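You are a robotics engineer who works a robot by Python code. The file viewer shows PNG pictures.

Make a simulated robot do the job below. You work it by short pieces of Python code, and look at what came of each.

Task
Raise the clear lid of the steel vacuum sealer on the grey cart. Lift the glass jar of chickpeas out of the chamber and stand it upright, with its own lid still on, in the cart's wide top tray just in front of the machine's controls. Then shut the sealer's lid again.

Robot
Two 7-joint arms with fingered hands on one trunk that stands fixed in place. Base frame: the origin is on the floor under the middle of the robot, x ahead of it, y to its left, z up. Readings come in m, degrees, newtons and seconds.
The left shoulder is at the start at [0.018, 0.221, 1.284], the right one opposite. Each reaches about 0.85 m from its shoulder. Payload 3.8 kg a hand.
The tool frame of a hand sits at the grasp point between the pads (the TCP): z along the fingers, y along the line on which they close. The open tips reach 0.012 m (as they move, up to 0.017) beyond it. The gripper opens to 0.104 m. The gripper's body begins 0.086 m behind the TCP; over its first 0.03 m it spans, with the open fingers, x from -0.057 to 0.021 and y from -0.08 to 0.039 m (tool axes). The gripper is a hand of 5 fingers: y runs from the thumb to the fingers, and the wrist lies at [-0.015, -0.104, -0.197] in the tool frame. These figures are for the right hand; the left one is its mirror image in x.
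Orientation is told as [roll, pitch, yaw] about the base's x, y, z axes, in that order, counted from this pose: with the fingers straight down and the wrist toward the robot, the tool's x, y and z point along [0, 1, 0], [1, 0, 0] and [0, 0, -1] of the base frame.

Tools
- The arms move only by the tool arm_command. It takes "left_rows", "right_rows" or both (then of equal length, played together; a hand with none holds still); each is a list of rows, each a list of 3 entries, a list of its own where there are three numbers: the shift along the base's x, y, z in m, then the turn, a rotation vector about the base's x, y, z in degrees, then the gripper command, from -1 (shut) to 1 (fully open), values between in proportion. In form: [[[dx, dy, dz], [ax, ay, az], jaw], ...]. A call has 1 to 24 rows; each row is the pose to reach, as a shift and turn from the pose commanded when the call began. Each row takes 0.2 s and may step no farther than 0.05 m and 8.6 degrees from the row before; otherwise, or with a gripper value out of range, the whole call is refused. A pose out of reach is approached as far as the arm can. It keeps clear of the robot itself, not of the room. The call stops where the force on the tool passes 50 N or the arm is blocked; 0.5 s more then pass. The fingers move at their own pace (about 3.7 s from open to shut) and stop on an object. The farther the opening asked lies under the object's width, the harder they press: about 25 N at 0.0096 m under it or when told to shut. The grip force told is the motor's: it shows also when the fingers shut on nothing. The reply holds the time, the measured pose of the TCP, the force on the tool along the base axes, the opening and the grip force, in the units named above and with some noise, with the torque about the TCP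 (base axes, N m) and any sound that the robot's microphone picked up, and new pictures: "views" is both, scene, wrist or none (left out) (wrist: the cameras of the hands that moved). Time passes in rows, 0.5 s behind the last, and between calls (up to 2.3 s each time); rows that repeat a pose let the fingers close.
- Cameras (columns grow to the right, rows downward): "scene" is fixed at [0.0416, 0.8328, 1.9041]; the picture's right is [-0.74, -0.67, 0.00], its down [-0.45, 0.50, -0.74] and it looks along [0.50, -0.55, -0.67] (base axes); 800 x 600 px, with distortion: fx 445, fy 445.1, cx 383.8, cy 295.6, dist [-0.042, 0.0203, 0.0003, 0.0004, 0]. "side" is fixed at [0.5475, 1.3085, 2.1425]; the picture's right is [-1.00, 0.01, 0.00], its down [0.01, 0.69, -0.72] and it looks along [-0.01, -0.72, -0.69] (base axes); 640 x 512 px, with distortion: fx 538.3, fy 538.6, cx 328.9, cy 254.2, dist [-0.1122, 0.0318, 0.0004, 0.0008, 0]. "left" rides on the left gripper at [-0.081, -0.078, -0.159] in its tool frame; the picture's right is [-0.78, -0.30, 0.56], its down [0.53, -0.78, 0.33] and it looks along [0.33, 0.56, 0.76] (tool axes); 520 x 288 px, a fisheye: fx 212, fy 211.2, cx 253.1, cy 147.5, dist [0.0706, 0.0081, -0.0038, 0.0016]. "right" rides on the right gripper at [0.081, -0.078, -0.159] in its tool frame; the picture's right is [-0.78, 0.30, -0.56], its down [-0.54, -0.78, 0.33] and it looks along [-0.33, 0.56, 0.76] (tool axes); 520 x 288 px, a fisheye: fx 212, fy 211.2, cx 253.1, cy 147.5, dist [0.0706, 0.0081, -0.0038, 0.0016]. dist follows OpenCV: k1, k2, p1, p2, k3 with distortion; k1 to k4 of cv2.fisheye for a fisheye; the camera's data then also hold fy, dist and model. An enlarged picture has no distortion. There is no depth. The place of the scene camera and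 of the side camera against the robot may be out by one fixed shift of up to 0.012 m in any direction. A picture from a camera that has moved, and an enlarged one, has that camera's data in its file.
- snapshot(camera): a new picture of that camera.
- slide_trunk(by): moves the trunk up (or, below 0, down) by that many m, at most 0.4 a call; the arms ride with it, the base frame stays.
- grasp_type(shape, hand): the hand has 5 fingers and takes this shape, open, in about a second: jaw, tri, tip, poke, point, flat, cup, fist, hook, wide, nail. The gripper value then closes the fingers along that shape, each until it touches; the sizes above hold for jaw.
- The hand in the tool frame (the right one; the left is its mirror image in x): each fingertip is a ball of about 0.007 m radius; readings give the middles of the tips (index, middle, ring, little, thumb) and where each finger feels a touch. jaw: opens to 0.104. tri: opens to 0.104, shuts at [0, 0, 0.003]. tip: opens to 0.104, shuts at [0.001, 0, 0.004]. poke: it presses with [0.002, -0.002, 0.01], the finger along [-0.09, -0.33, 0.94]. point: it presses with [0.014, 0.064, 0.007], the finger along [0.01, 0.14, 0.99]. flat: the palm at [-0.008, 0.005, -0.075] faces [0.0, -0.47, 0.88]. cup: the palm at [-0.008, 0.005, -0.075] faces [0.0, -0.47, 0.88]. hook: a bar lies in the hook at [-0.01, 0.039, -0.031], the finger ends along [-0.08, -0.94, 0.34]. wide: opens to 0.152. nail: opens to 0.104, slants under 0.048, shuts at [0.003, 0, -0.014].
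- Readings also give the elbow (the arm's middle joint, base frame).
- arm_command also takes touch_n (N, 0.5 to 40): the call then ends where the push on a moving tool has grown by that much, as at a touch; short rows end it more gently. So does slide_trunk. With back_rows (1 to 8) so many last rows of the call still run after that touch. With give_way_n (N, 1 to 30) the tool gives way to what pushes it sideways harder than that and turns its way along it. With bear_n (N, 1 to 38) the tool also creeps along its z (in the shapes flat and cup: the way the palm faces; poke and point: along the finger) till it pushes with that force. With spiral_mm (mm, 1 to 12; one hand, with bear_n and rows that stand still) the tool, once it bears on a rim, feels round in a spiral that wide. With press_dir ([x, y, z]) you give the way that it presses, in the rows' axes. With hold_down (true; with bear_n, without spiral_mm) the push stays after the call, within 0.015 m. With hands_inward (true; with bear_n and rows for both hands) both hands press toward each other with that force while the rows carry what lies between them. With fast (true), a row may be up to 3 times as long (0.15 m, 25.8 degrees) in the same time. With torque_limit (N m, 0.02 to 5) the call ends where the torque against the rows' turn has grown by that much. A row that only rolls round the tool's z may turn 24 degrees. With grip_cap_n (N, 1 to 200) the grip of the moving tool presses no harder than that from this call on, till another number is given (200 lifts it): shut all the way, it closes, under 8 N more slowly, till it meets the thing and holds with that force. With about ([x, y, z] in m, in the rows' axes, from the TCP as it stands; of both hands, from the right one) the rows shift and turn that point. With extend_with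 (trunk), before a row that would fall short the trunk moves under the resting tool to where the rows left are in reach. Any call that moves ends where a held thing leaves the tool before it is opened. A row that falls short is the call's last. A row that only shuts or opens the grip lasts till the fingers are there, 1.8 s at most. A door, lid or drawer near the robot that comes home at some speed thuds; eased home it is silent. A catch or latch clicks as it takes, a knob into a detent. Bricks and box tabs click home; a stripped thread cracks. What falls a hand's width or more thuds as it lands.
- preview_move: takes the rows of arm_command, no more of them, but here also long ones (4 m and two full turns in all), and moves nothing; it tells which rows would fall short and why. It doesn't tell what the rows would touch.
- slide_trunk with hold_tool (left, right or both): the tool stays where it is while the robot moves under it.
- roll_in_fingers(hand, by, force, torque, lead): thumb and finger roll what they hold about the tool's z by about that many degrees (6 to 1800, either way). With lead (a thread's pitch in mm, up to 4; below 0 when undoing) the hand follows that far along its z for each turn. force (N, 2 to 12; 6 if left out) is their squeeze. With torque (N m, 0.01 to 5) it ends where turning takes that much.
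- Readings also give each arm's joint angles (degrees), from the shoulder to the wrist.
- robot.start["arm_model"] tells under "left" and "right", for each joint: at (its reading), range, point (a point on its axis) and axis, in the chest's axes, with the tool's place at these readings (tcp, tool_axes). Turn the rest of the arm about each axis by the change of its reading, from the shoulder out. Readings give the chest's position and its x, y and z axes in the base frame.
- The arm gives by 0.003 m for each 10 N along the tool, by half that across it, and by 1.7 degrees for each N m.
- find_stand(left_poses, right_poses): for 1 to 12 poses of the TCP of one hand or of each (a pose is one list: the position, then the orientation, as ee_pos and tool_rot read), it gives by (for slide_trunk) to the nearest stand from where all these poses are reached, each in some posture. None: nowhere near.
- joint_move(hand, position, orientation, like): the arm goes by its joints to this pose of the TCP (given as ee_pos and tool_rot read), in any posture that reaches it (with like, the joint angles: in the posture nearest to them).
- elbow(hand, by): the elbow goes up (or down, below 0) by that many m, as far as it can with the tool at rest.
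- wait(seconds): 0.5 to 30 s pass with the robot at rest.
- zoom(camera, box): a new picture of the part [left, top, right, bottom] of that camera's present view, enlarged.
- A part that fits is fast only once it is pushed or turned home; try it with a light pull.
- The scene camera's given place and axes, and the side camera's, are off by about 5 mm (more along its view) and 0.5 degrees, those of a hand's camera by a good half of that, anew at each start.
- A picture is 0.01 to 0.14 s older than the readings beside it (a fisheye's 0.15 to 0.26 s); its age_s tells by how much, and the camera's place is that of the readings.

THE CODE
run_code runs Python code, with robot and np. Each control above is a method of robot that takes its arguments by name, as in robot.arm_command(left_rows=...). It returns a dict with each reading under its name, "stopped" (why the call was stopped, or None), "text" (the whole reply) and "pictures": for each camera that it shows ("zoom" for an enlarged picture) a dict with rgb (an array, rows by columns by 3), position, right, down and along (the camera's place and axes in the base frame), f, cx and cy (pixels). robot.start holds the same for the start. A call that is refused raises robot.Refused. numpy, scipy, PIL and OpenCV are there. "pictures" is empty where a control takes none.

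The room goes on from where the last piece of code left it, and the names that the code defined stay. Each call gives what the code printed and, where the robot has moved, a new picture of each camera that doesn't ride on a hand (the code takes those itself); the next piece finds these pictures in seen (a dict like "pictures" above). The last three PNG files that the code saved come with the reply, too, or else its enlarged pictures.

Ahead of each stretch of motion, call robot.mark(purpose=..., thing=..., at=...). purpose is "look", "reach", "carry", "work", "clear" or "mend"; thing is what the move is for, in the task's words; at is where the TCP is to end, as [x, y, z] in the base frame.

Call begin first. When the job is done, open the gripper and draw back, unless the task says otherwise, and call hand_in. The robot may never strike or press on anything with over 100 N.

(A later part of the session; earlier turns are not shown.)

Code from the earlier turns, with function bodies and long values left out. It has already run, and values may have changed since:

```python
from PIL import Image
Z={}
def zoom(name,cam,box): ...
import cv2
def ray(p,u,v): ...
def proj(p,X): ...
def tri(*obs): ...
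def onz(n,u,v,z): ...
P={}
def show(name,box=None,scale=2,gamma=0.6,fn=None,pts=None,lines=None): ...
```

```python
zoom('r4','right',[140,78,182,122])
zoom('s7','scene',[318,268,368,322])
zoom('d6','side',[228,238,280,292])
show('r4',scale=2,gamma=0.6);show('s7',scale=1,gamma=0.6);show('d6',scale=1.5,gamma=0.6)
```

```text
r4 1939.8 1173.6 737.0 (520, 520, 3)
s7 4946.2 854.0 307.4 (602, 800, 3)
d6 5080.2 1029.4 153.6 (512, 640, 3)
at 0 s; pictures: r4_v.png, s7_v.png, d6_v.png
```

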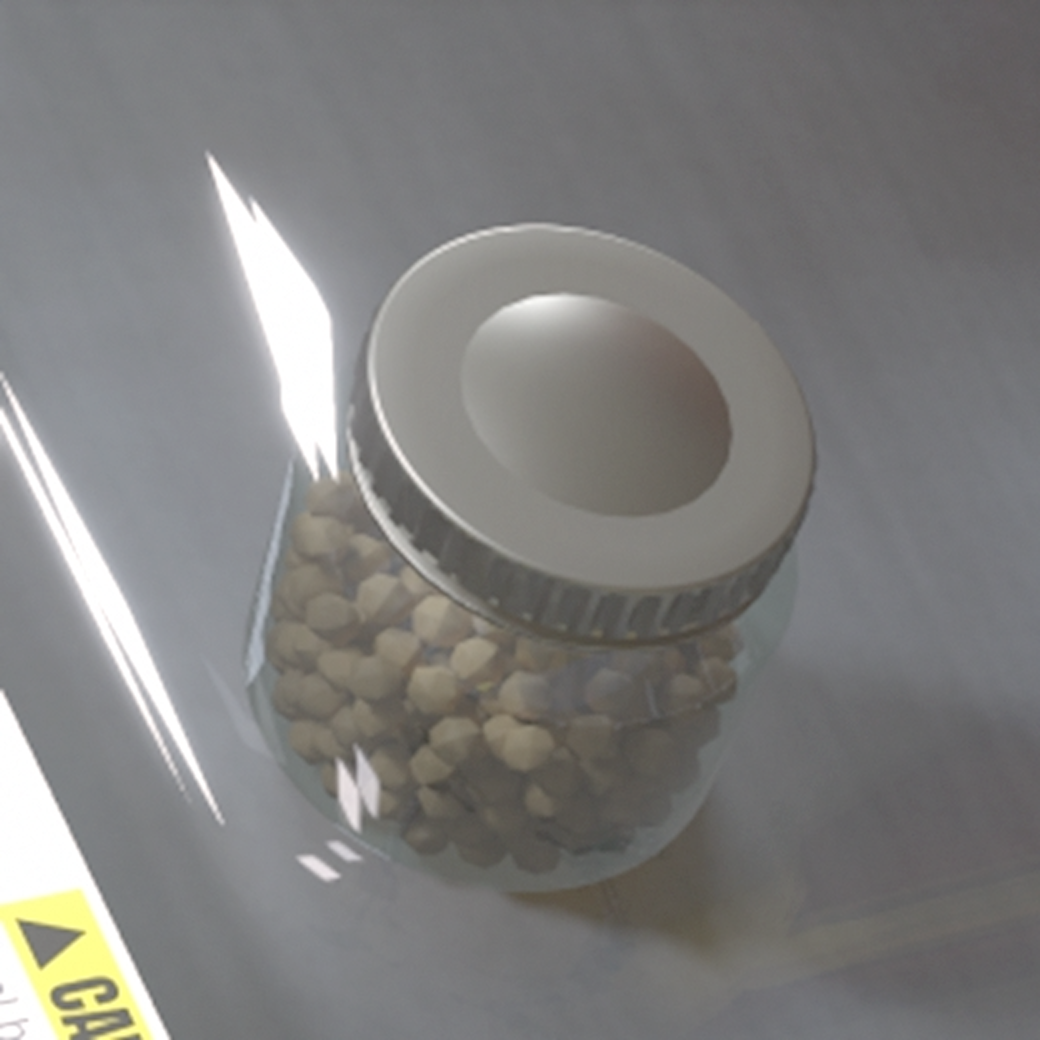

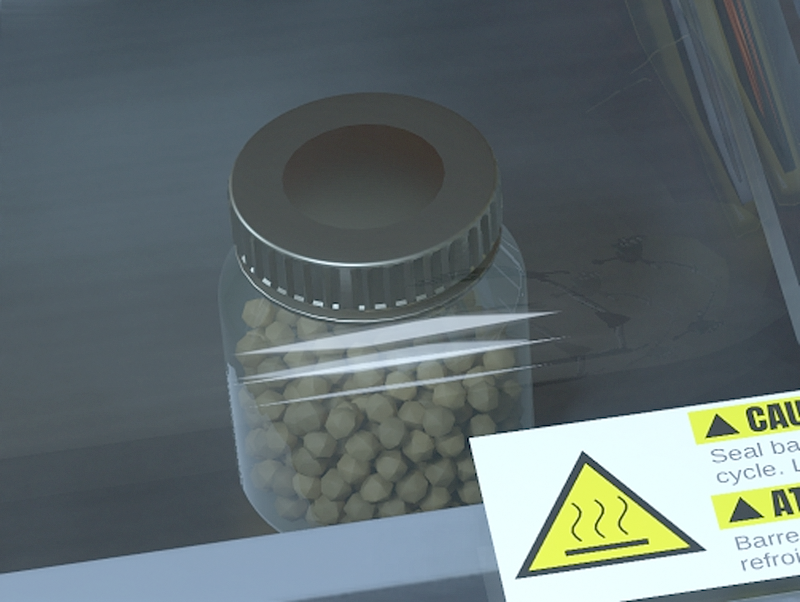

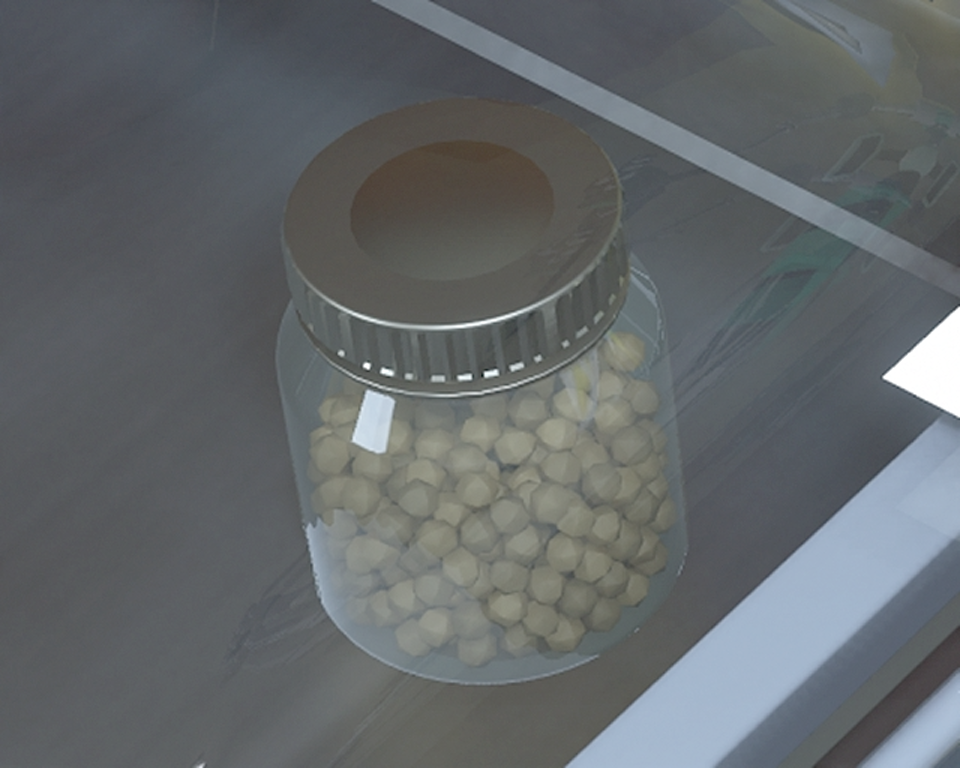

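```python
from scipy.optimize import least_squares
from scipy.spatial.transform import Rotation as Rot
def sc(n,u,v,s): return (n,(u+.5)/s-.5,(v+.5)/s-.5)
OBS={
 'caut_FR':[sc('s5',608,420,1.3),sc('d5',491,259,1.5),('r2',220,267),sc('l3',691,559,2)],
 'caut_BR':[sc('s5',504,116,1.3),sc('d5',163,101,1.5),('r2',390,223),sc('l3',714,296,2)],
 'caut_BL':[('s3',153,139),('d3',131,270),sc('l3',153,321,2),('r1',322,286)],
 'caut_FL':[('s3',183,268),('d3',250,331),sc('l3',118,557,2),('r1',251,297)],
 'lab_BL':[('s2',130,153),('d2',146,221),('r1',207,71.5),('l1',50,213)],
 'lab_BR':[('s2',441,110),('d2',308,70),('r1',245.5,153.5),('l1',121,211)],
 'lab_FR':[('s2',449,216),('d2',396,122),('r1',187,155),('l1',114,250)],
 'bolt_c':[('s4',322,168),('d4',278,222),sc('r3',519,411,2),sc('l2',317,515,2)],
 'bolt_l':[('s4',213,258),('d4',283,319),sc('r3',327,300,2),sc('l2',182,659,2)],
 'bolt_r':[('s4',452,233),('d4',430,214),sc('r3',449,545,2),sc('l2',417,601,2)],
 'pin_r':[('s4',470,135),('d4',327,149),sc('r3',660,582,2),sc('l2',507,416,2)],
 'sleeveR':[('s3',497,447),('d3',435,355),sc('l3',634,772,2),('r2',128,304)],
 'jarlid':[('s7',363,176),sc('d6',452,210,1.5),sc('r4',596,404,2),('l1',267,107)],
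 'bodyBR':[('s4',742,133),('d4',480,62),sc('r3',803,888,2),sc('l2',860,334,2)],
 'start':[('s1',442,478),('d1',480,317),sc('l3',285,890,2)],
}
camof=lambda n:{'s':0,'d':1,'r':2,'l':3}[n[0]]
Z0={k:dict(v) for k,v in Z.items()}
def corr(p,c):
    q=dict(p);R=Rot.from_rotvec(c[3:]).as_matrix()
    q['position']=np.array(p['position'])+c[:3]
    for a in('right','down','along'):q[a]=R@np.array(p[a])
    return q
names=list(OBS)
def res(x):
    C=x[:24].reshape(4,6);sh=x[24:27];X=x[27:].reshape(-1,3);r=[]
    for i,nm in enumerate(names):
        for n,u,v in OBS[nm]:
            o,d=ray(corr(Z0[n],C[camof(n)]),u,v)
            r+=list(np.cross(X[i]-o,d)/0.0006)
    for k in range(4):
        if k<2: r+=list((C[k,:3]-sh)/0.004)+list(C[k,3:]/np.radians(0.35))
        else: r+=list(C[k,:3]/0.002)+list(C[k,3:]/np.radians(0.2))
    r+=list(sh/0.006)
    zz=X[:7,2];r+=list((zz-zz.mean())/0.0005)
    zz=X[7:10,2];r+=list((zz-zz.mean())/0.0007)
    return np.array(r)
x0=np.concatenate([np.zeros(27)]+[tri(*OBS[n])[0] for n in names])
s=least_squares(res,x0,x_scale=0.001)
C=s.x[:24].reshape(4,6);print(C[:,:3],np.degrees(C[:,3:]),s.x[24:27],s.cost)
cov=np.linalg.inv(s.jac.T@s.jac);print('sd',np.sqrt(np.diag(cov))[27:30])
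for n,X in zip(names,s.x[27:].reshape(-1,3)): P[n]=X;print(n,X)
for k in Z0: Z[k]=corr(Z0[k],C[camof(k)])
def zoom(name,cam,box):
    z=robot.zoom(camera=cam,box=box)['pictures']['zoom']
    Z0[name]=z;Z[name]=corr(z,C[camof(name)]) if cam in('scene','side') else z
    return z
zoom('s8','scene',[240,365,450,500]);zoom('d7','side',[220,290,420,450])
show('s8',scale=1.3,gamma=.7);show('d7',scale=1.5,gamma=.7)
```

```text
[[-0.0048  0.0001 -0.0031]
 [-0.0073 -0.0024 -0.0016]
 [ 0.0015  0.0004 -0.0019]
 [-0.0009 -0.0003  0.0021]] [[-0.2521  0.032  -0.075 ]
 [ 0.0939 -0.1311 -0.1771]
 [ 0.0804  0.1683 -0.1236]
 [ 0.1437 -0.2388  0.0889]] [-0.0049 -0.001  -0.0019] 21.482030158968787
sd [0.0023 0.002  0.004 ]
caut_FR [0.5361 0.2137 1.1136]
caut_BR [0.5838 0.1788 1.1135]
caut_BL [0.6539 0.2747 1.1134]
caut_FL [0.6058 0.3095 1.1135]
lab_BL [0.7907 0.4799 1.1134]
lab_BR [0.735  0.4041 1.1134]
lab_FR [0.6978 0.4309 1.113 ]
bolt_c [0.9848 0.0962 1.1288]
bolt_l [0.9689 0.1651 1.1286]
bolt_r [0.914  0.0923 1.1288]
pin_r [0.9781 0.024  1.1138]
sleeveR [0.5332 0.2441 1.0308]
jarlid [0.7402 0.2258 1.1121]
bodyBR [ 0.923  -0.077   1.0903]
start [0.6018 0.3352 0.8999]
at 0 s; pictures: s8_v.png, d7_v.png
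```

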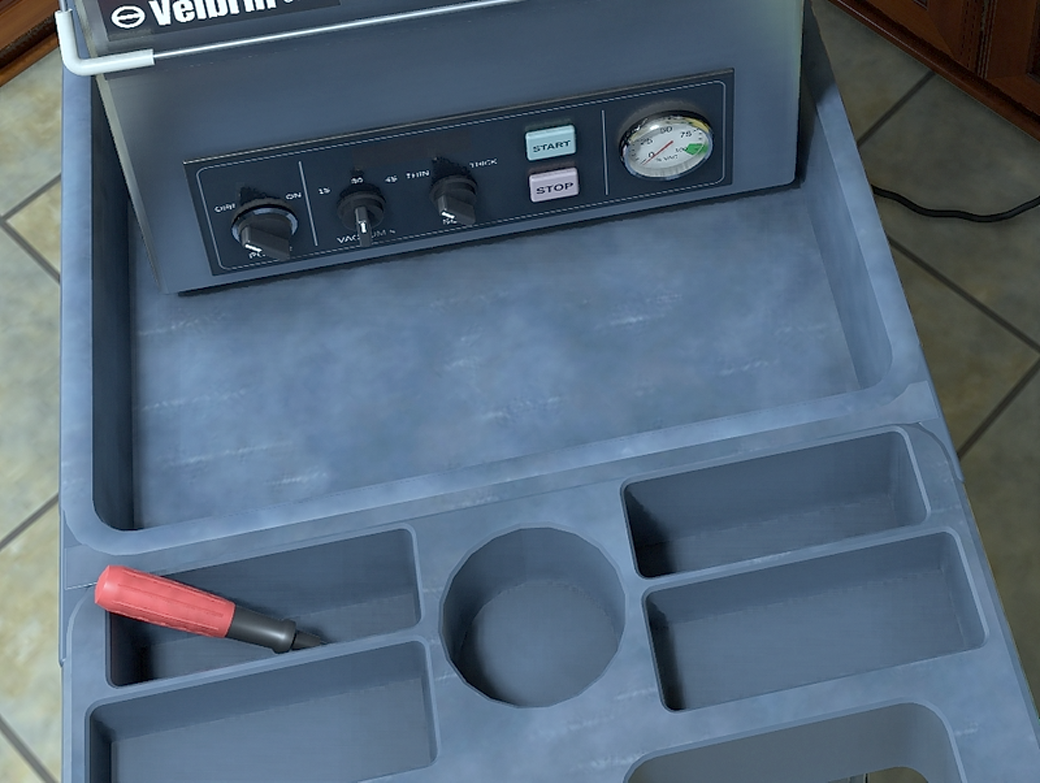

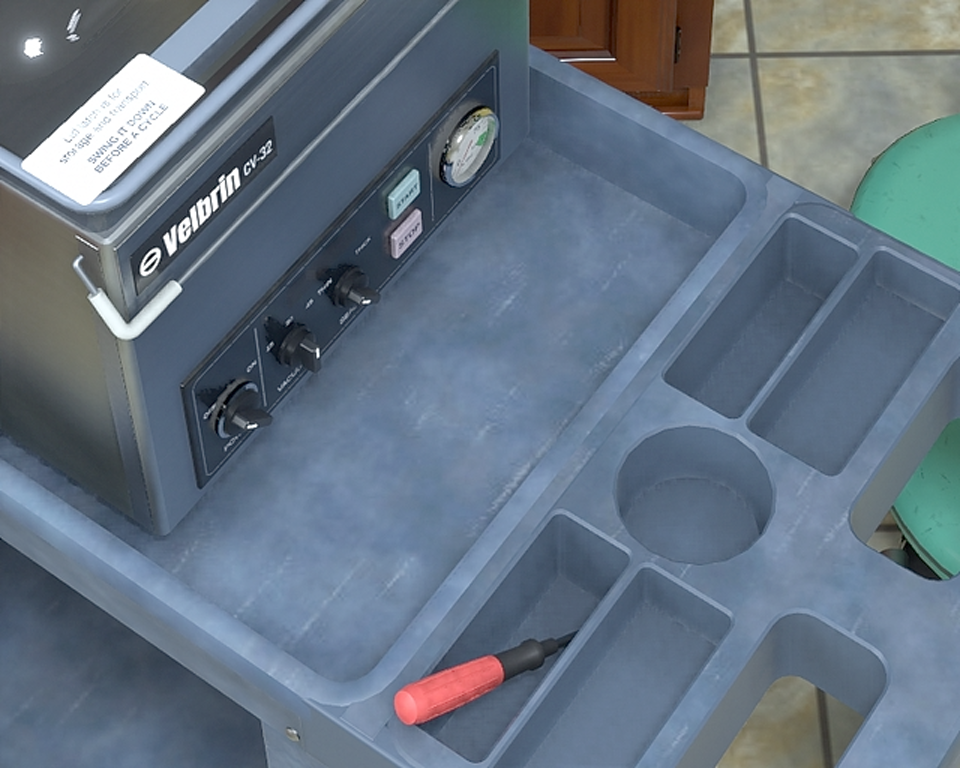

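```python
e=P['lab_FR']-P['caut_FR'];e[2]=0;B=e/np.linalg.norm(e);A=np.array([B[1],-B[0],0]);UP=np.array([0,0,1.])
print(A,B,np.degrees(np.arctan2(B[1],B[0])))
mid=(P['bolt_l']+P['bolt_r']+P['bolt_c'])/3
O=P['caut_FR']+B*((mid-P['caut_FR'])@B)-A*0.010;O[2]=0
W=lambda a,b,z:O+a*A+b*B+z*UP
M=lambda X:np.array([(X-O)@A,(X-O)@B,X[2]])
for n in names:print(n,M(P[n]))
for nm,obs in {
 'bodyFL':[sc('s6',385,535,1.3),('d2',259,327)],
 'bodyFR':[sc('s5',675,570,1.3),sc('d5',568,378,1.5),sc('l3',748,632,2),('r2',207,315)],
 'plateFR':[sc('s5',661,617,1.3),sc('d5',577,404,1.5),sc('l3',737,652,2),('r2',190,314)],
 'panelTL':[sc('s8',185,162,1.3),sc('d7',184,386,1.5)],
 'panelTR':[sc('s8',734,69,1.3),sc('d7',498,50,1.5),sc('l3',683,856,2)],
 'panelBL':[sc('s8',213,276,1.3),sc('d7',201,488,1.5)],
 'botFL':[sc('s8',165,293,1.3),sc('d7',163,535,1.5)],
 'knob':[sc('s8',363,228,1.3),sc('d7',318,354,1.5)],
 'cup':[sc('s8',533,617,1.3),sc('d7',695,494,1.5)],
 'c1':[sc('s8',622,484,1.3),sc('d7',664,378,1.5)],
 'c2':[sc('s8',414,528,1.3),sc('d7',558,511,1.5)],
 'pin_l':[('s4',171,168),('d4',134,284)],
 'sleeveL':[('s2',281,483),('d2',358,385)],
}.items():
    X,e=tri(*obs);P[nm]=X;print(nm,X,M(X),e)
def rect(n,z,ar,br,res=0.001):
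    aa=np.arange(*ar,res)[::-1];bb=np.arange(*br,res)[::-1]
    G=O+aa[:,None,None]*A+bb[None,:,None]*B+z*UP
    uv=proj(Z[n],G.reshape(-1,3)).reshape(len(aa),len(bb),2).astype(np.float32)
    return cv2.remap(Z[n]['rgb'],uv[...,0],uv[...,1],cv2.INTER_LINEAR)
def hp(im):
    g=im.astype(np.float32).mean(2);g=cv2.GaussianBlur(g,(0,0),1)-cv2.GaussianBlur(g,(0,0),8);return (g-g.mean())/g.std()
print([(round(z,3),round(float((hp(rect('s8',z,(-.13,-.03),(-.13,.13)))*hp(rect('d7',z,(-.13,-.03),(-.13,.13)))).mean()),2)) for z in np.arange(.79,.85,.004)])
for q in [(300,496),(600,442),(860,392),(92,400),(850,230)]:
    print(M(onz(*sc('s8',*q,1.3),P['cup'][2])))
```

```text
[ 0.8021 -0.5972  0.    ] [0.5972 0.8021 0.    ] 53.327548046272796
caut_FR [ 0.01   -0.1739  1.1136]
caut_BR [ 0.0691 -0.1733  1.1135]
caut_BL [ 0.0681 -0.0546  1.1134]
caut_FL [ 0.0088 -0.0554  1.1135]
lab_BL [0.0553 0.1917 1.1134]
lab_BR [0.0559 0.0976 1.1134]
lab_FR [0.01   0.0969 1.113 ]
bolt_c [ 0.4401 -0.0001  1.1288]
bolt_l [0.3862 0.0457 1.1286]
bolt_r [ 0.3856 -0.0455  1.1288]
pin_r [ 0.4778 -0.062   1.1138]
sleeveR [-0.0105 -0.1513  1.0308]
jarlid [ 0.1666 -0.0423  1.1121]
bodyBR [ 0.494  -0.176   1.0903]
start [-0.0098 -0.0372  0.8999]
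bodyFL [0.7465 0.5123 1.0881] [0.0005 0.1913 1.0881] [0.0002, 0.0002]
bodyFR [0.5258 0.2114 1.0893] [ 0.0032 -0.1819  1.0893] [0.0013, 0.0017, 0.0001, 0.0006]
plateFR [0.5241 0.2158 1.0868] [-0.0009 -0.1794  1.0868] [0.0002, 0.0007, 0.0004, 0.0004]
panelTL [0.7229 0.4917 0.93  ] [-0.0061  0.1607  0.93  ] [0.001, 0.001]
panelTR [0.5444 0.2448 0.931 ] [-0.0019 -0.1439  0.931 ] [0.0004, 0.0011, 0.0007]
panelBL [0.7226 0.4927 0.8244] [-0.007   0.1613  0.8244] [0.0004, 0.0004]
botFL [0.7451 0.5131 0.8069] [-0.0011  0.1911  0.8069] [0.0005, 0.0005]
knob [0.6531 0.4334 0.8744] [-0.0273  0.0723  0.8744] [0.0008, 0.0008]
cup [0.4326 0.5194 0.8538] [-0.2555  0.0095  0.8538] [0.0004, 0.0004]
c1 [0.4468 0.4414 0.857 ] [-0.1976 -0.0446  0.857 ] [0.0013, 0.0013]
c2 [0.5121 0.5263 0.8495] [-0.1959  0.0625  0.8495] [0.0007, 0.0007]
pin_l [1.0507 0.1206 1.1121] [0.4784 0.0588 1.1121] [0.0, 0.0]
sleeveL [0.7158 0.4971 1.0303] [-0.0151  0.1608  1.0303] [0.0005, 0.0005]
[(np.float64(0.79), 0.82), (np.float64(0.794), 0.82), (np.float64(0.798), 0.65), (np.float64(0.802), 0.46), (np.float64(0.806), 0.27), (np.float64(0.81), 0.14), (np.float64(0.814), 0.07), (np.float64(0.818), 0.05), (np.float64(0.822), 0.06), (np.float64(0.826), 0.07), (np.float64(0.83), 0.07), (np.float64(0.834), 0.06), (np.float64(0.838), 0.06), (np.float64(0.842), 0.09), (np.float64(0.846), 0.15)]
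[-0.1686  0.1178  0.8538]
[-0.1689 -0.0379  0.8538]
[-0.1674 -0.1785  0.8538]
[-0.0921  0.2228  0.8538]
[-0.067  -0.1982  0.8538]
at 0 s; pictures: none, as the robot has not moved
```

```python
# lid silhouette lines
print('lid top right edge')
for q in [sc('s5',527,0,1.3),sc('s5',668,405,1.3),sc('d5',30,0,1.5),sc('d5',500,225,1.5),('s4',770,175),('d4',560,72)]:
    print(q[0],M(onz(*q,1.1135)),M(onz(*q,1.111)))
print('lid top left')
for q in [sc('s6',327,0,1.3),sc('s6',324,350,1.3)]: print(M(onz(*q,1.1135)))
print('lid bottom left')
for q in [sc('s6',345,440,1.3)]: print(M(onz(*q,1.095)))
print('body left', M(onz(*sc('s6',359,480,1.3),1.088)))
print('body right', M(onz(*sc('d5',545,345,1.5),1.09)), M(onz(*sc('s5',675,540,1.3),1.088)))
print('lid front bottom edge')
for q in [sc('s5',560,556,1.3),sc('s6',480,480,1.3),sc('d5',470,425,1.5),sc('l3',650,621,2)]:
    print(q[0],[M(onz(*q,z))[:2] for z in (1.09,1.095,1.1)])
print('vertical silhouette FR corner',)
for q in [sc('d5',537,280,1.5),sc('d5',537,335,1.5)]:
    o,d=ray(Z[q[0]],*q[1:]);t=(W(0.004,-0.176,0)-o)[:2]@d[:2]/(d[:2]@d[:2]);print(M(o+t*d))
J=P['jarlid'].copy()
def circ(c,r,z):
    t=np.linspace(0,2*np.pi,60);return np.stack([c[0]+r*np.cos(t),c[1]+r*np.sin(t),z+0*t],1)
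L=[circ(J,.033,1.112),circ(J,.033,1.094),circ(J,.039,1.075),circ(J,.039,1.022)]
show('d6',scale=1.5,lines=L);show('r4',scale=1.5,lines=L)
zoom('d8','side',[222,318,262,358]);show('d8',scale=1.5)
```

```text
lid top right edge
s5 [ 0.0918 -0.1811  1.1135] [ 0.0945 -0.1818  1.111 ]
s5 [ 0.0114 -0.1821  1.1135] [ 0.0138 -0.1827  1.111 ]
d5 [ 0.0991 -0.1797  1.1135] [ 0.1009 -0.1819  1.111 ]
d5 [ 0.0133 -0.1809  1.1135] [ 0.0149 -0.1831  1.111 ]
s4 [ 0.425  -0.1763  1.1135] [ 0.4287 -0.1769  1.111 ]
d4 [ 0.4293 -0.1736  1.1135] [ 0.4319 -0.1758  1.111 ]
lid top left
[0.0707 0.195  1.1135]
[0.0087 0.194  1.1135]
lid bottom left
[0.0107 0.1951 1.095 ]
body left [0.0102 0.1947 1.088 ]
body right [ 0.0076 -0.1841  1.09  ] [ 0.0115 -0.1839  1.088 ]
lid front bottom edge
s5 [array([ 0.0097, -0.1679]), array([ 0.005 , -0.1667]), array([ 0.0002, -0.1655])]
s6 [array([0.0054, 0.1795]), array([0.0007, 0.1785]), array([-0.0041,  0.1776])]
d5 [array([ 0.0066, -0.164 ]), array([ 0.0035, -0.1599]), array([ 0.0004, -0.1558])]
l3 [array([ 0.0048, -0.1629]), array([ 0.003 , -0.1639]), array([ 0.0012, -0.165 ])]
vertical silhouette FR corner
[ 0.0034 -0.1764  1.1113]
[ 0.0034 -0.1764  1.1003]
at 0 s; pictures: d6_v.png, r4_v.png, d8_v.png
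```

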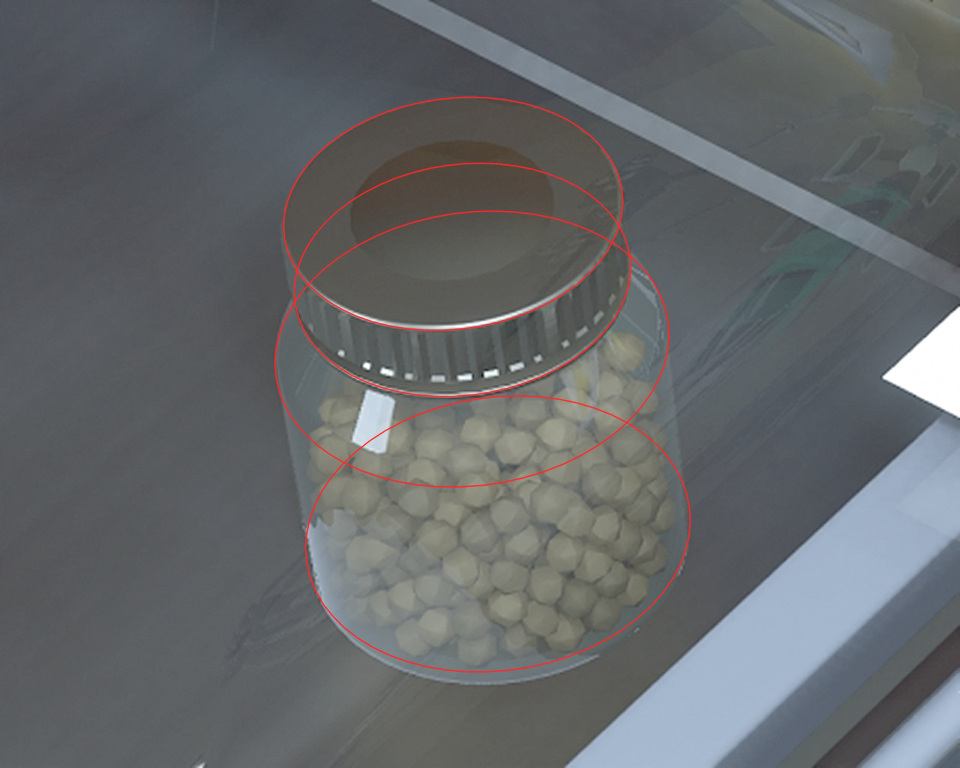

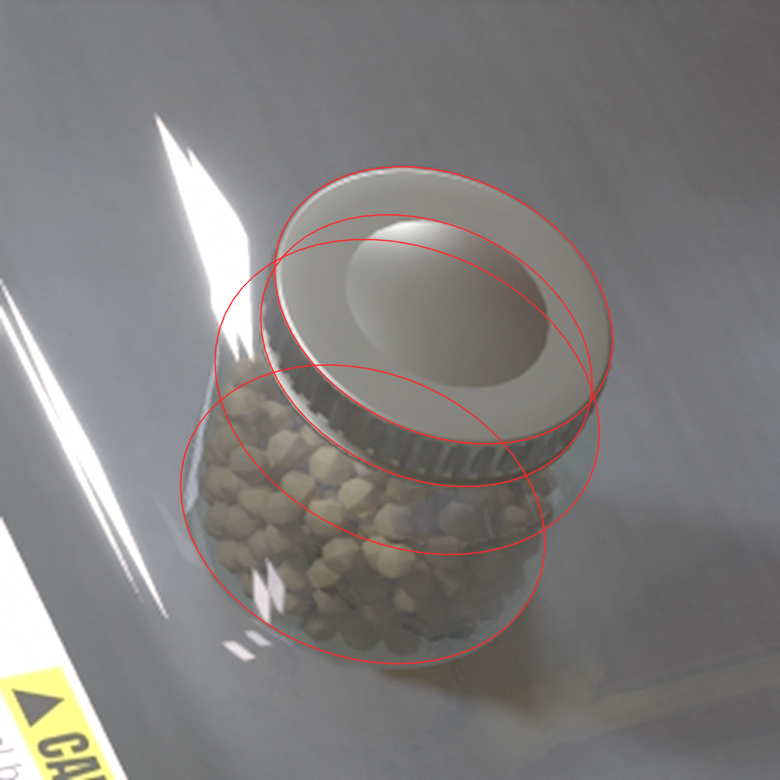

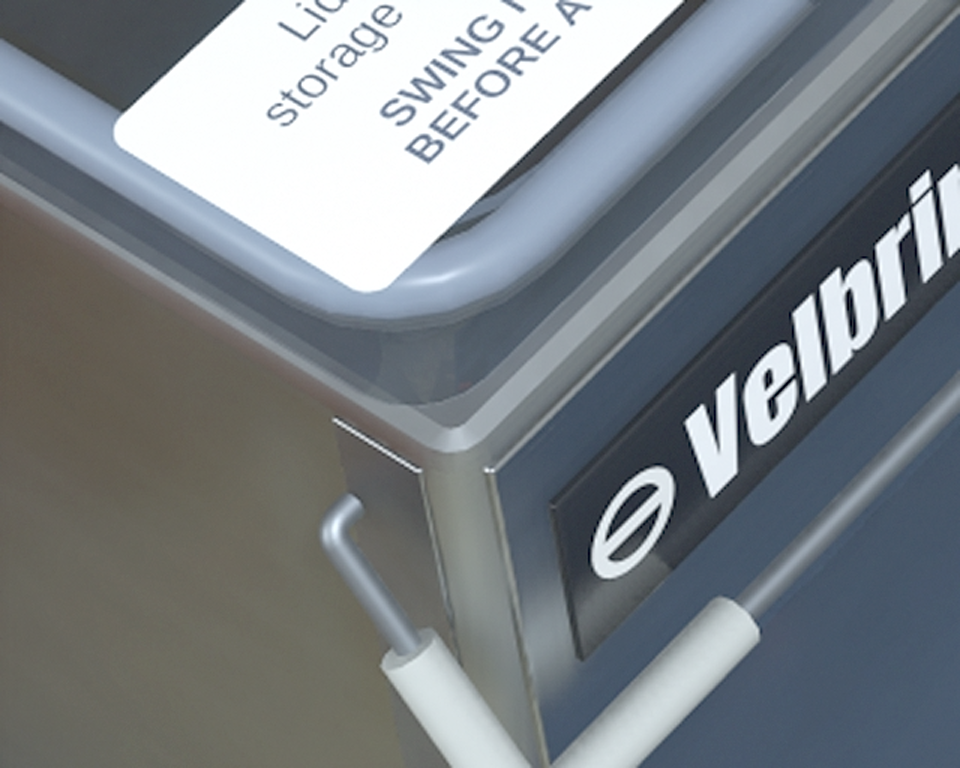

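```python
ang=np.radians(54.15);B=np.array([np.cos(ang),np.sin(ang),0]);A=np.array([B[1],-B[0],0])
O=mid.copy();O[2]=0;O=O+A*((P['caut_FR']-O)@A-0.0085)
for n in P:print(n,M(P[n]))
R0=np.array([[0,1,0],[1,0,0],[0,0,-1.]]).T
def rpy2R(r): return Rot.from_euler('xyz',r,degrees=True).as_matrix()@R0
def R2rpy(R): return Rot.from_matrix(R@R0.T).as_euler('xyz',degrees=True)
def Ryz(y,z):
    z=np.array(z,float);z/=np.linalg.norm(z);y=np.array(y,float);y=y-z*(y@z);y/=np.linalg.norm(y)
    return np.stack([np.cross(y,z),y,z],1)
AM=robot.start['arm_model'];last=robot.start
def fk(h,q,st=None):
    st=st or last;m=AM[h];R=np.eye(3);t=np.zeros(3);pts=[]
    for i in range(7):
        p=np.array(m['point'][i]);ax=np.array(m['axis'][i]);ax=ax/np.linalg.norm(ax)
        pts.append(R@p+t)
        Ri=Rot.from_rotvec(ax*np.radians(q[i]-m['at'][i])).as_matrix()
        t=R@(p-Ri@p)+t;R=R@Ri
    Cx=np.array(st['chest axes']).T;cp=np.array(st['chest position'])
    return Cx@(R@np.array(m['tcp'])+t)+cp,Cx@R@np.array(m['tool_axes']).T,np.array(pts)@Cx.T+cp
for h in('left','right'):
    q=list(last[h+'_joint angles']);print(fk(h,q)[0],fk(h,q)[2][[1,3,5]])
    dd=[]
    for e in (2,10,20,30,40,60,90):
        q[3]=e;pp=fk(h,q)[2];dd.append(round(float(np.linalg.norm(pp[5]-pp[1])),3))
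    print(dd)
s_=lambda d:np.sin(np.radians(d));c_=lambda d:np.cos(np.radians(d))
HA,HZ=0.477,1.113
def lidR(th): return Rot.from_rotvec(B*np.radians(th)).as_matrix()
def lidP(th,a,b,z): 
    h=W(HA,0,HZ);return h+lidR(th)@(W(a,b,z)-h)
print(M(lidP(60,0,0,1.105)))
pose=lambda p,R:[float(x) for x in list(p)+list(R2rpy(R))]
RL1=Ryz(UP,c_(35)*A-s_(35)*UP);RJ=Ryz(B,s_(25)*A-c_(25)*UP);RR=Ryz(UP,B)
lp=[pose(W(-0.012,-0.04,1.1),RL1),pose([J[0],J[1],1.06],RJ),pose([J[0],J[1],1.18],RJ),pose(W(-0.095,0,0.842),RJ)]
for ths in ([0,7,30,50,60],[0,7,30,50,70]):
    rp=[pose(lidP(t,0.06,-0.175,1.105),lidR(t)@RR) for t in ths]
    print(robot.find_stand(left_poses=lp,right_poses=rp)['text'])
def rel(h,p,R,j,base=None):
    p0,Rb=base or (np.array(last[h+'_ee_pos']),rpy2R(last[h+'_tool_rot']))
    return [[float(x) for x in np.array(p)-p0],[float(x) for x in Rot.from_matrix(R@Rb.T).as_rotvec(degrees=True)],float(j)]
r=robot.preview_move(left_rows=[rel('left',W(-0.05,-0.04,1.12),RL1,0),rel('left',W(-0.012,-0.04,1.1),RL1,0),rel('left',W(-0.012,-0.04,1.16),RL1,0),rel('left',[J[0],J[1],1.18],RJ,1),rel('left',[J[0],J[1],1.06],RJ,1),rel('left',[J[0],J[1],1.18],RJ,1),rel('left',W(-0.095,0,1.18),RJ,1),rel('left',W(-0.095,0,0.842),RJ,1)])
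print(r)
r=robot.preview_move(right_rows=[rel('right',lidP(7,0.06,-0.24,1.105),lidR(7)@RR,0)]+[rel('right',lidP(t,0.06,-0.175,1.105),lidR(t)@RR,0) for t in (7,20,30,40,50,60,65,70,50,30,10,0)])
print(r)
```

```text
caut_FR [ 0.0085 -0.1682  1.1136]
caut_BR [ 0.0676 -0.1685  1.1135]
caut_BL [ 0.0683 -0.0497  1.1134]
caut_FL [ 0.009  -0.0497  1.1135]
lab_FL [0.0166 0.2036 1.1153]
lab_BL [0.059  0.1967 1.1134]
lab_BR [0.0583 0.1026 1.1134]
lab_FR [0.0124 0.1025 1.113 ]
bolt_c [ 0.4411 -0.0006  1.1288]
bolt_l [0.3878 0.0459 1.1286]
bolt_r [ 0.3859 -0.0453  1.1288]
pin_r [ 0.4779 -0.0631  1.1138]
pin_l [0.4802 0.0577 1.1121]
sleeveL [-0.0118  0.1668  1.0303]
sleeveR [-0.0116 -0.1453  1.0308]
pivL [0.021  0.2109 1.0746]
bodyFL [0.0042 0.1971 1.0881]
bodyBR [ 0.4924 -0.1773  1.0903]
jarlid [ 0.1669 -0.0389  1.1121]
start [-0.0093 -0.0312  0.8999]
bodyFR [ 0.0016 -0.1761  1.0893]
plateFR [-0.0024 -0.1735  1.0868]
panelTL [-0.0028  0.1666  0.93  ]
panelTR [-0.0029 -0.1381  0.931 ]
panelBL [-0.0037  0.1672  0.8244]
botFL [0.0027 0.1969 0.8069]
knob [-0.0253  0.0784  0.8744]
cup [-0.2543  0.019   0.8538]
c1 [-0.1972 -0.0359  0.857 ]
c2 [-0.194   0.0711  0.8495]
[0.3321 0.3415 1.6147] [[0.0185 0.2197 1.2832]
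 [0.0489 0.3662 1.5358]
 [0.2279 0.3562 1.812 ]]
[0.621, 0.623, 0.621, 0.614, 0.603, 0.567, 0.481]
[0.429  0.0412 1.5195] [[ 0.0185 -0.2225  1.2832]
 [ 0.1803 -0.2017  1.5272]
 [ 0.3245  0.0257  1.7167]]
[0.621, 0.623, 0.621, 0.614, 0.603, 0.567, 0.481]
[0.2316 0.     1.5221]
code12:37: UserWarning: Gimbal lock detected. Setting third angle to zero since it is not possible to uniquely determine all angles.
  rp=[pose(lidP(t,0.06,-0.175,1.105),lidR(t)@RR) for t in ths]
by: -0.1
by: None
{'stopped': None, 'text': 'every row is in reach\nleft fingertips at the last pose, as now bent (base frame): [[0.59, 0.453, 0.841], [0.579, 0.463, 0.833], [0.565, 0.474, 0.829], [0.546, 0.484, 0.84], [0.517, 0.362, 0.839]]', 'every row is in reach': '', 'left fingertips at the last pose, as now bent (base frame)': [[0.59, 0.453, 0.841], [0.579, 0.463, 0.833], [0.565, 0.474, 0.829], [0.546, 0.484, 0.84], [0.517, 0.362, 0.839]], 'pictures': {}}
{'stopped': None, 'text': 'right hand would fall short: row 1, 2, 3, 4, 5, 6, 7, 8, 10 (row 1: joint 5 at its end (1 is at the shoulder); short by 0.166 m and 42.0 degrees; another posture of the arm reaches the last pose; with extend_with the robot looks for a place from which the rows are in reach)\nright fingertips at the last pose, as now bent (base frame): [[0.57, 0.183, 1.163], [0.584, 0.174, 1.164], [0.595, 0.161, 1.164], [0.596, 0.137, 1.162], [0.574, 0.179, 1.046]]', 'right hand would fall short': 'row 1, 2, 3, 4, 5, 6, 7, 8, 10 (row 1: joint 5 at its end (1 is at the shoulder); short by 0.166 m and 42.0 degrees; another posture of the arm reaches the last pose; with extend_with the robot looks for a place from which the rows are in reach)', 'right fingertips at the last pose, as now bent (base frame)': [[0.57, 0.183, 1.163], [0.584, 0.174,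 1.164], [0.595, 0.161, 1.164], [0.596, 0.137, 1.162], [0.574, 0.179, 1.046]], 'pictures': {}}
at 0 s; pictures: scene, side
```

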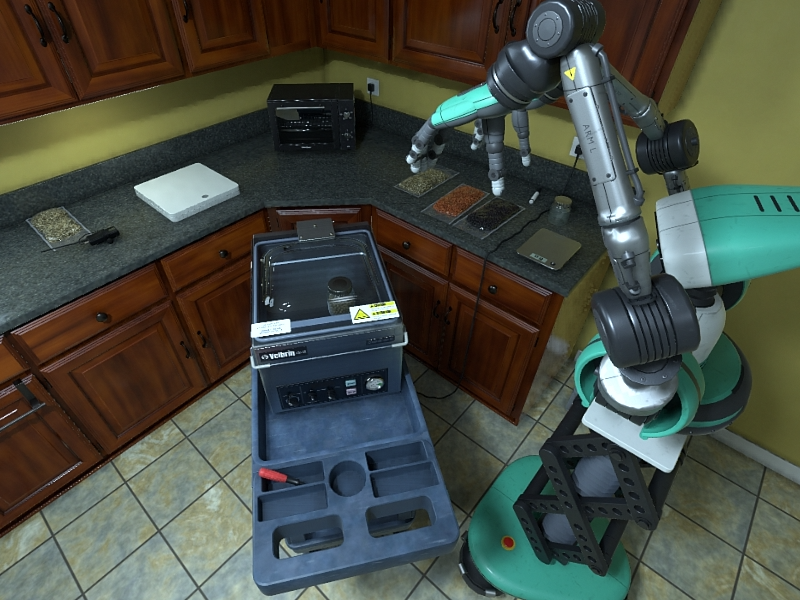

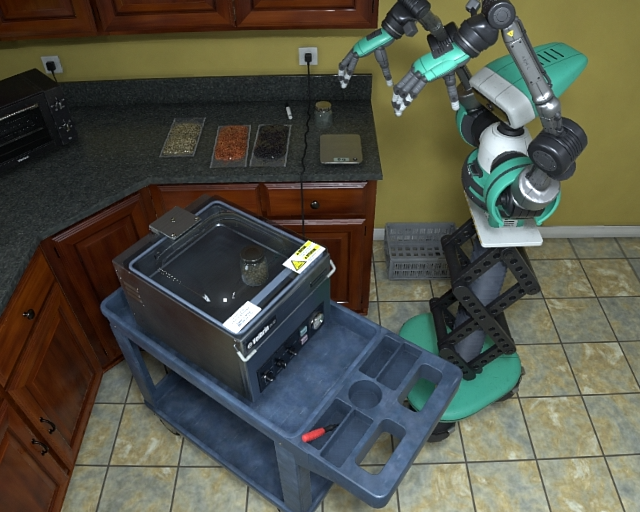

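```python
import warnings;warnings.filterwarnings('ignore')
def ik(h,p,R,q0,w=1e-4,elb=None,we=0.02):
    rg=np.array(AM[h]['range']);q0=np.clip(q0,rg[:,0]+3.01,rg[:,1]-3.01)
    def f(q):
        pp,RR_,pts=fk(h,q)
        r=[pp-p,0.2*Rot.from_matrix(RR_@R.T).as_rotvec(),w*0.1*(q-q0)]
        if elb is not None:r.append(we*(pts[3]-elb))
        return np.concatenate(r)
    s=least_squares(f,q0,bounds=(rg[:,0]+3,rg[:,1]-3),x_scale=30,max_nfev=60)
    return s.x,np.linalg.norm(s.fun[:6]),fk(h,s.x)[2]
np.set_printoptions(precision=3,suppress=True,linewidth=160)
rng=np.random.default_rng(0)
for h,p,R,elb in (('right',lidP(7,0.06,-0.175,1.105),lidR(7)@RR,[.3,-.3,1.1]),('left',W(-0.012,-0.04,1.1),RL1,[.25,.45,1.15])):
    sol=[]
    for k in range(14):
        rg=np.array(AM[h]['range']);q,e,pts=ik(h,p,R,rng.uniform(rg[:,0],rg[:,1]),w=0,elb=elb)
        if e<.003 and all(np.abs(q-s).max()>8 for s in sol): sol.append(q);print(h,q.round(),pts[3],pts[5])
    if h=='right':
        for q in sol:
            print('--')
            for t in (0,20,40,50,60,65):
                q,e,pts=ik(h,lidP(t,0.06,-0.175,1.105),lidR(t)@RR,q);print(t,q.round(),round(e,3),pts[3],pts[5])
Z['d0']=corr(robot.start['pictures']['side'],C[1]);Z['s0']=corr(robot.start['pictures']['scene'],C[0])
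print('counter corner',tri(('d0',382,172),('s0',566,291)))
print('upper cab corner',tri(('d0',377,27),('s0',657,125)))
```

```text
right [ 59.   9. -82.  65.  69.  49.  -2.] [ 0.268 -0.239  1.129] [0.462 0.016 1.05 ]
right [  44.    3.  -57.   65. -146.  -37. -169.] [ 0.228 -0.214  1.078] [0.462 0.016 1.05 ]
right [  31.  -11.  -30.   65.  161.  -35. -140.] [ 0.18  -0.154  1.048] [0.462 0.016 1.05 ]
--
0 [ 59.   5. -88.  53.  62.  57.   2.] 0.0 [ 0.265 -0.216  1.124] [0.47  0.009 1.001]
20 [ 61.  12. -73.  78.  88.  37. -11.] 0.0 [ 0.275 -0.255  1.144] [0.459 0.018 1.145]
40 [ 75.  13. -67.  78. 131.  32. -26.] 0.0 [ 0.3   -0.264  1.213] [ 0.488 -0.003  1.285]
50 [ 84.  13. -67.  71. 150.  28. -29.] 0.0 [ 0.308 -0.262  1.257] [ 0.517 -0.024  1.349]
60 [109.  12. -99.  55. 161.  25.   7.] 0.005 [ 0.299 -0.253  1.364] [ 0.558 -0.053  1.4  ]
65 [ 125.   -2. -144.   42.  161.   19.   59.] 0.006 [ 0.276 -0.197  1.422] [ 0.581 -0.073  1.429]
--
0 [  46.    1.  -62.   53. -151.  -48. -168.] 0.0 [ 0.232 -0.202  1.083] [0.47  0.009 1.001]
20 [  41.   -2.  -42.   78. -143.  -17. -169.] 0.0 [ 0.219 -0.195  1.07 ] [0.459 0.018 1.145]
40 [  47.  -20.  -16.   78. -157.   10. -157.] 0.0 [ 0.231 -0.115  1.112] [ 0.488 -0.003  1.285]
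50 [  59.  -20.   -8.   70. -161.   17. -144.] 0.006 [ 0.265 -0.119  1.161] [ 0.522 -0.03   1.346]
60 [  74.  -20.    2.   54. -161.   21. -139.] 0.007 [ 0.289 -0.124  1.227] [ 0.561 -0.058  1.402]
65 [  84.  -11.  -11.   42. -161.   19. -117.] 0.006 [ 0.305 -0.161  1.272] [ 0.581 -0.073  1.43 ]
--
0 [  33.  -11.  -29.   53.  160.  -47. -146.] 0.0 [ 0.188 -0.151  1.054] [0.47  0.009 1.001]
20 [  33.  -12.  -28.   78.  161.  -15. -127.] 0.0 [ 0.189 -0.148  1.056] [0.459 0.018 1.145]
40 [  51.  -10.  -26.   78.  161.   10. -101.] 0.0 [ 0.251 -0.158  1.116] [ 0.488 -0.003  1.285]
50 [ 67.  -1. -35.  71. 161.  19. -75.] 0.0 [ 0.293 -0.2    1.182] [ 0.517 -0.024  1.349]
60 [108.  12. -99.  55. 161.  25.   6.] 0.005 [ 0.299 -0.253  1.363] [ 0.558 -0.053  1.4  ]
65 [ 125.   -2. -144.   42.  161.   19.   59.] 0.006 [ 0.276 -0.197  1.422] [ 0.581 -0.073  1.429]
left [ 19.  58. -16.  84. 152. -33. -92.] [0.095 0.463 1.138] [0.424 0.472 1.128]
left [ 26.  65. -30.  84.  -8.  31.  75.] [0.098 0.479 1.171] [0.424 0.472 1.127]
left [ 21.  61. -21.  84. -21.  32.  84.] [0.095 0.47  1.15 ] [0.424 0.472 1.127]
left [  47.   73.  -60.   84. -161.  -32. -123.] [0.107 0.491 1.216] [0.424 0.472 1.128]
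left [112.   7. 144.  84. 136.  97.  42.] [0.297 0.275 1.359] [0.424 0.472 1.127]
left [-63. 116.  27.  84.  68.  48.  31.] [0.156 0.476 1.319] [0.424 0.471 1.128]
left [ 17.  37.   8.  84. -68.  47. 108.] [0.109 0.398 1.068] [0.424 0.472 1.127]
counter corner (array([ 0.316, -0.374,  0.95 ]), [0.0044, 0.0044])
upper cab corner (array([ 0.324, -0.781,  1.367]), [0.0091, 0.0091])
at 0 s; pictures: none, as the robot has not moved
```

```python
from scipy.spatial.transform import Slerp
from scipy.interpolate import CubicSpline
def cur(h): return np.array(last[h+'_ee_pos']),rpy2R(last[h+'_tool_rot'])
CMD={h:cur(h) for h in('left','right')}
jw=lambda w:w/0.052-1
def slerp(Ra,Rb,t): return Rot.from_rotvec(t*Rot.from_matrix(Rb@Ra.T).as_rotvec()).as_matrix()@Ra
def bez(ks,t):
    ks=list(ks)
    while len(ks)>1: ks=[(a[0]*(1-t)+b[0]*t,slerp(a[1],b[1],t)) for a,b in zip(ks,ks[1:])]
    return ks[0]
def ease(n,k=0.6):
    t=np.arange(1,n+1)/n;return t-k*np.sin(2*np.pi*t)/(2*np.pi)
def rows(h,path): return [rel(h,p,R,j,CMD[h]) for p,R,j in path]
def steps(h,path):
    pp=[CMD[h]]+[x[:2] for x in path]
    return max(np.linalg.norm(a[0]-b[0]) for a,b in zip(pp,pp[1:])),max(np.degrees(Rot.from_matrix(b[1]@a[1].T).magnitude()) for a,b in zip(pp,pp[1:]))
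Rz=lambda d:Rot.from_euler('z',d,degrees=True).as_matrix()
RL1=Rz(12)@Ryz(UP,c_(25)*A-s_(25)*UP)
thL=np.array([0,-0.037,0.0025]);BL=-0.03
pL=W(-0.035,BL,1.104)-RL1@thL
AR=0.07
RRt=lambda t:lidR(0.65*t)@RR
pR=lidP(5,AR,-0.22,1.103)
N=20
Lpath=[bez([CMD['left'],(pL-0.09*A+0.10*UP,slerp(CMD['left'][1],RL1,.75)),(pL,RL1)],t)+(1+(jw(.06)-1)*min(1,1.3*t),) for t in ease(N)]
for yaw,fr in ((0,.6),(20,.6),(35,.6),(50,.6),(35,.8)):
    Rm=Rz(yaw)@slerp(CMD['right'][1],RRt(5),fr)
    Rpath=[bez([CMD['right'],(pR-0.06*B-0.03*A+0.14*UP,Rm),(pR,RRt(5))],t)+(1+(jw(.042)-1)*min(1,1.3*t),) for t in ease(N,.4)]
    q=np.array(last['right_joint angles']);out=[]
    for p,R,j in Rpath:
        q,e,pts=ik('right',p,R,q);out.append(q.round())
    print(yaw,fr,steps('right',Rpath),out[6],out[12],out[-1],round(e,3))
    arc=[(lidP(t,AR,-0.165,1.103),RRt(t),-.3) for t in (5,15,25,35,45,55,62,50,35,20,5,0)]
    print(robot.preview_move(right_rows=rows('right',Rpath[1::2]+arc))['text'].split('\n')[0])
print(steps('left',Lpath))
zoom('d9','side',[330,10,480,125]);show('d9',scale=1.5,gamma=.7)
```

```text
0 0.6 (np.float64(0.029367931949549727), np.float64(7.109334203637424)) [ 140.   27. -101.  108. -109.   58.  -92.] [  25.    3.  -32.  112. -161.   25. -169.] [  36.    9.  -50.   73. -161.  -37. -161.] 0.0
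right hand would fall short: row 6, 7, 8, 9, 10, 11, 12, 13, 14, 15, 16, 17, 18, 19, 20, 21, 22 (row 6: joint 5 at its end (1 is at the shoulder); short by 0.053 m and 13.0 degrees; another posture of the arm reaches the last pose; with extend_with the robot looks for a place from which the rows are in reach)
20 0.6 (np.float64(0.029367931949549727), np.float64(7.349888668468751)) [ 135.   32.  -98.  108. -106.   51. -102.] [  35.   16.  -41.  110. -161.   19. -152.] [  36.    9.  -50.   73. -161.  -37. -161.] 0.0
every row is in reach
35 0.6 (np.float64(0.029367931949549727), np.float64(7.632158480126558)) [ 131.   34.  -95.  107. -102.   46. -111.] [  47.   26.  -52.  106. -161.   10. -137.] [  36.    9.  -50.   73. -161.  -37. -161.] 0.0
every row is in reach
50 0.6 (np.float64(0.029367931949549727), np.float64(8.029004415239863)) [ 127.   36.  -93.  105.  -94.   42. -122.] [  58.   32.  -62.  102. -161.   -0. -126.] [  36.    9.  -50.   73. -161.  -37. -161.] 0.0
every row is in reach
35 0.8 (np.float64(0.029367931949549727), np.float64(8.503706841990333)) [ 127.   39.  -95.  113. -114.   39. -103.] [  45.   25.  -51.  102. -161.   -4. -139.] [  36.    9.  -50.   73. -161.  -37. -161.] 0.0
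every row is in reach
(np.float64(0.047215065565323296), np.float64(5.8929228546608785))
at 0 s; pictures: scene, side, d9_v.png
```

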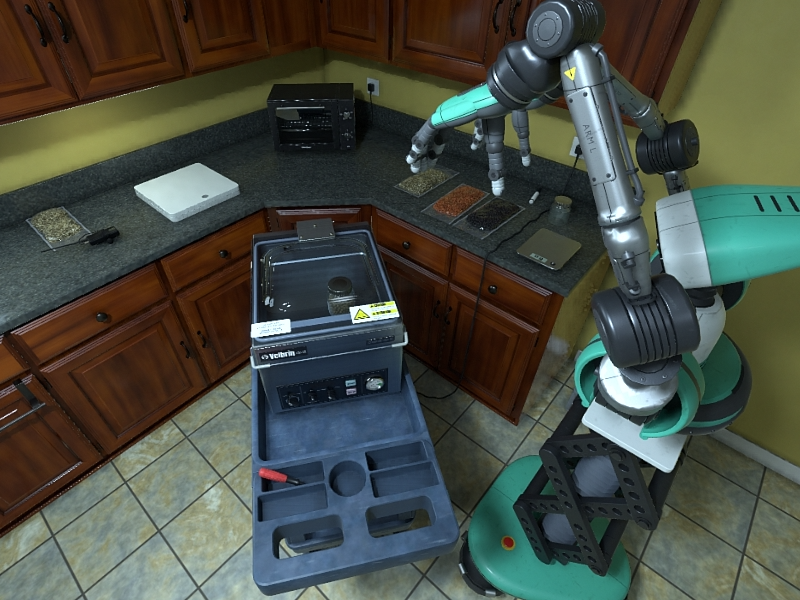

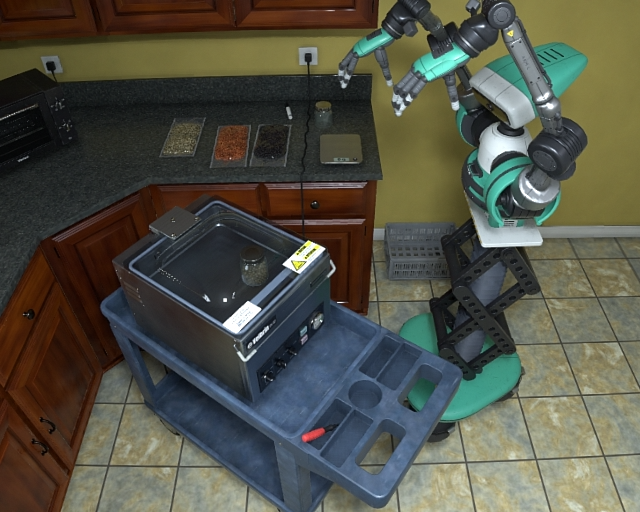

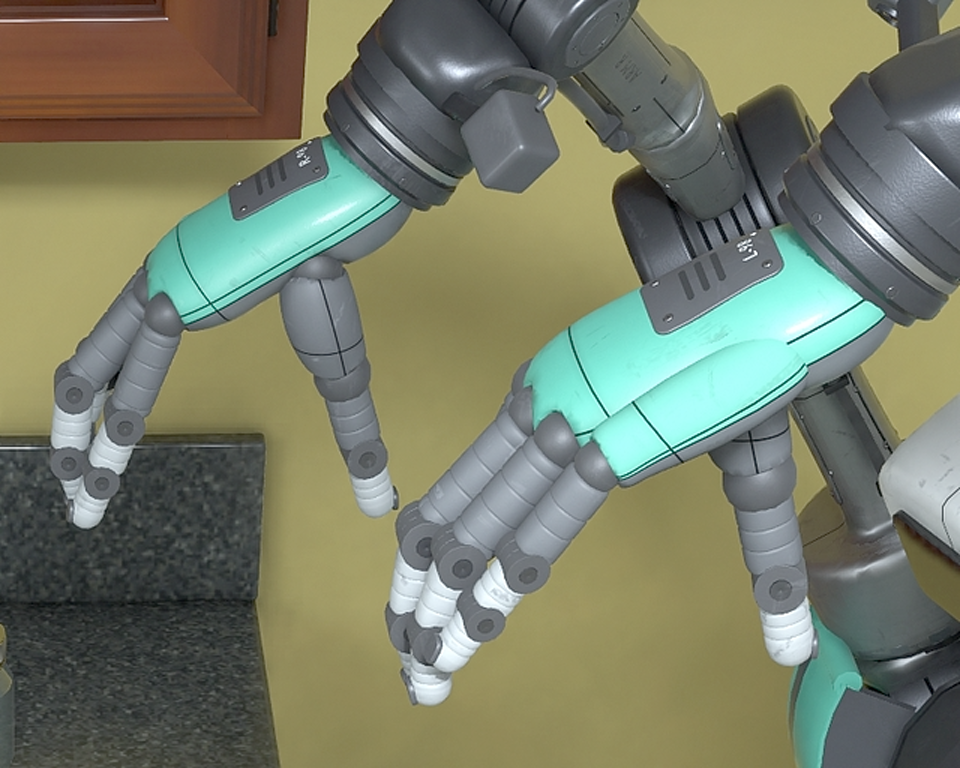

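```python
Rm=Rz(35)@slerp(CMD['right'][1],RRt(5),.6)
Rpath=[bez([CMD['right'],(pR-0.06*B-0.03*A+0.14*UP,Rm),(pR,RRt(5))],t)+(1+(jw(.042)-1)*min(1,1.3*t),) for t in ease(N,.4)]
def prev(**k): 
    t=robot.preview_move(**{h+'_rows':rows(h,v) for h,v in k.items()})['text']
    print([l for l in t.split('\n') if 'fingertips' not in l])
prev(left=Lpath,right=Rpath)
RJ=Rz(-20)@Ryz(B,s_(22)*A-c_(22)*UP)
ths=(5,15,30,45,62)
arc=[(lidP(t,AR,-0.165,1.103),RRt(t),-.3) for t in ths]
Jp=lambda z:np.array([J[0],J[1],z])
l=Lpath[3::4]+[(pL+.03*A+.04*UP,RL1,0)]*5+[(Jp(1.18),RJ,1),(Jp(1.06),RJ,1),(Jp(1.17),RJ,0),(W(-.095,0,1.17),RJ,0),(W(-.095,0,.84),RJ,0),(W(-.12,0,1.0),RJ,0)]
r=Rpath[3::4]+arc+[arc[-1]]*6
dn=[(lidP(t,AR,-0.165,1.103),RRt(t),-.3) for t in (45,30,15,3)]+[(W(AR,-.19,1.085),RRt(0),0),(W(AR,-.18,1.08),Ryz(UP,c_(25)*B-s_(25)*UP),0),(W(AR,-.28,1.2),Ryz(UP,c_(25)*B-s_(25)*UP),0)]
prev(left=l+[l[-1]]*len(dn),right=r+dn)
for ax in (A,B,UP):
    for d in (-12,12):
        print(ax,d,end=' ');prev(right=Rpath[3::4]+[(lidP(0,AR,-0.165,1.103),Rot.from_rotvec(ax*d,degrees=True).as_matrix()@RRt(0),0)])
```

```text
['every row is in reach']
['every row is in reach']
[ 0.811 -0.586  0.   ] -12 ['every row is in reach']
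[ 0.811 -0.586  0.   ] 12 ['right hand would fall short: row 6 (row 6: the arm is stretched; short by 0.006 m and 1.0 degrees; the last pose is in reach with the trunk moved by -0.1 m; with extend_with the robot looks for a place from which the rows are in reach)']
[0.586 0.811 0.   ] -12 ['every row is in reach']
[0.586 0.811 0.   ] 12 ['every row is in reach']
[0. 0. 1.] -12 ['right hand would fall short: row 6 (row 6: joint 5, 7 at its end (1 is at the shoulder); short by 0.011 m and 3.0 degrees; another posture of the arm reaches the last pose; with extend_with the robot looks for a place from which the rows are in reach)']
[0. 0. 1.] 12 ['every row is in reach']
at 0 s; pictures: scene, side
```

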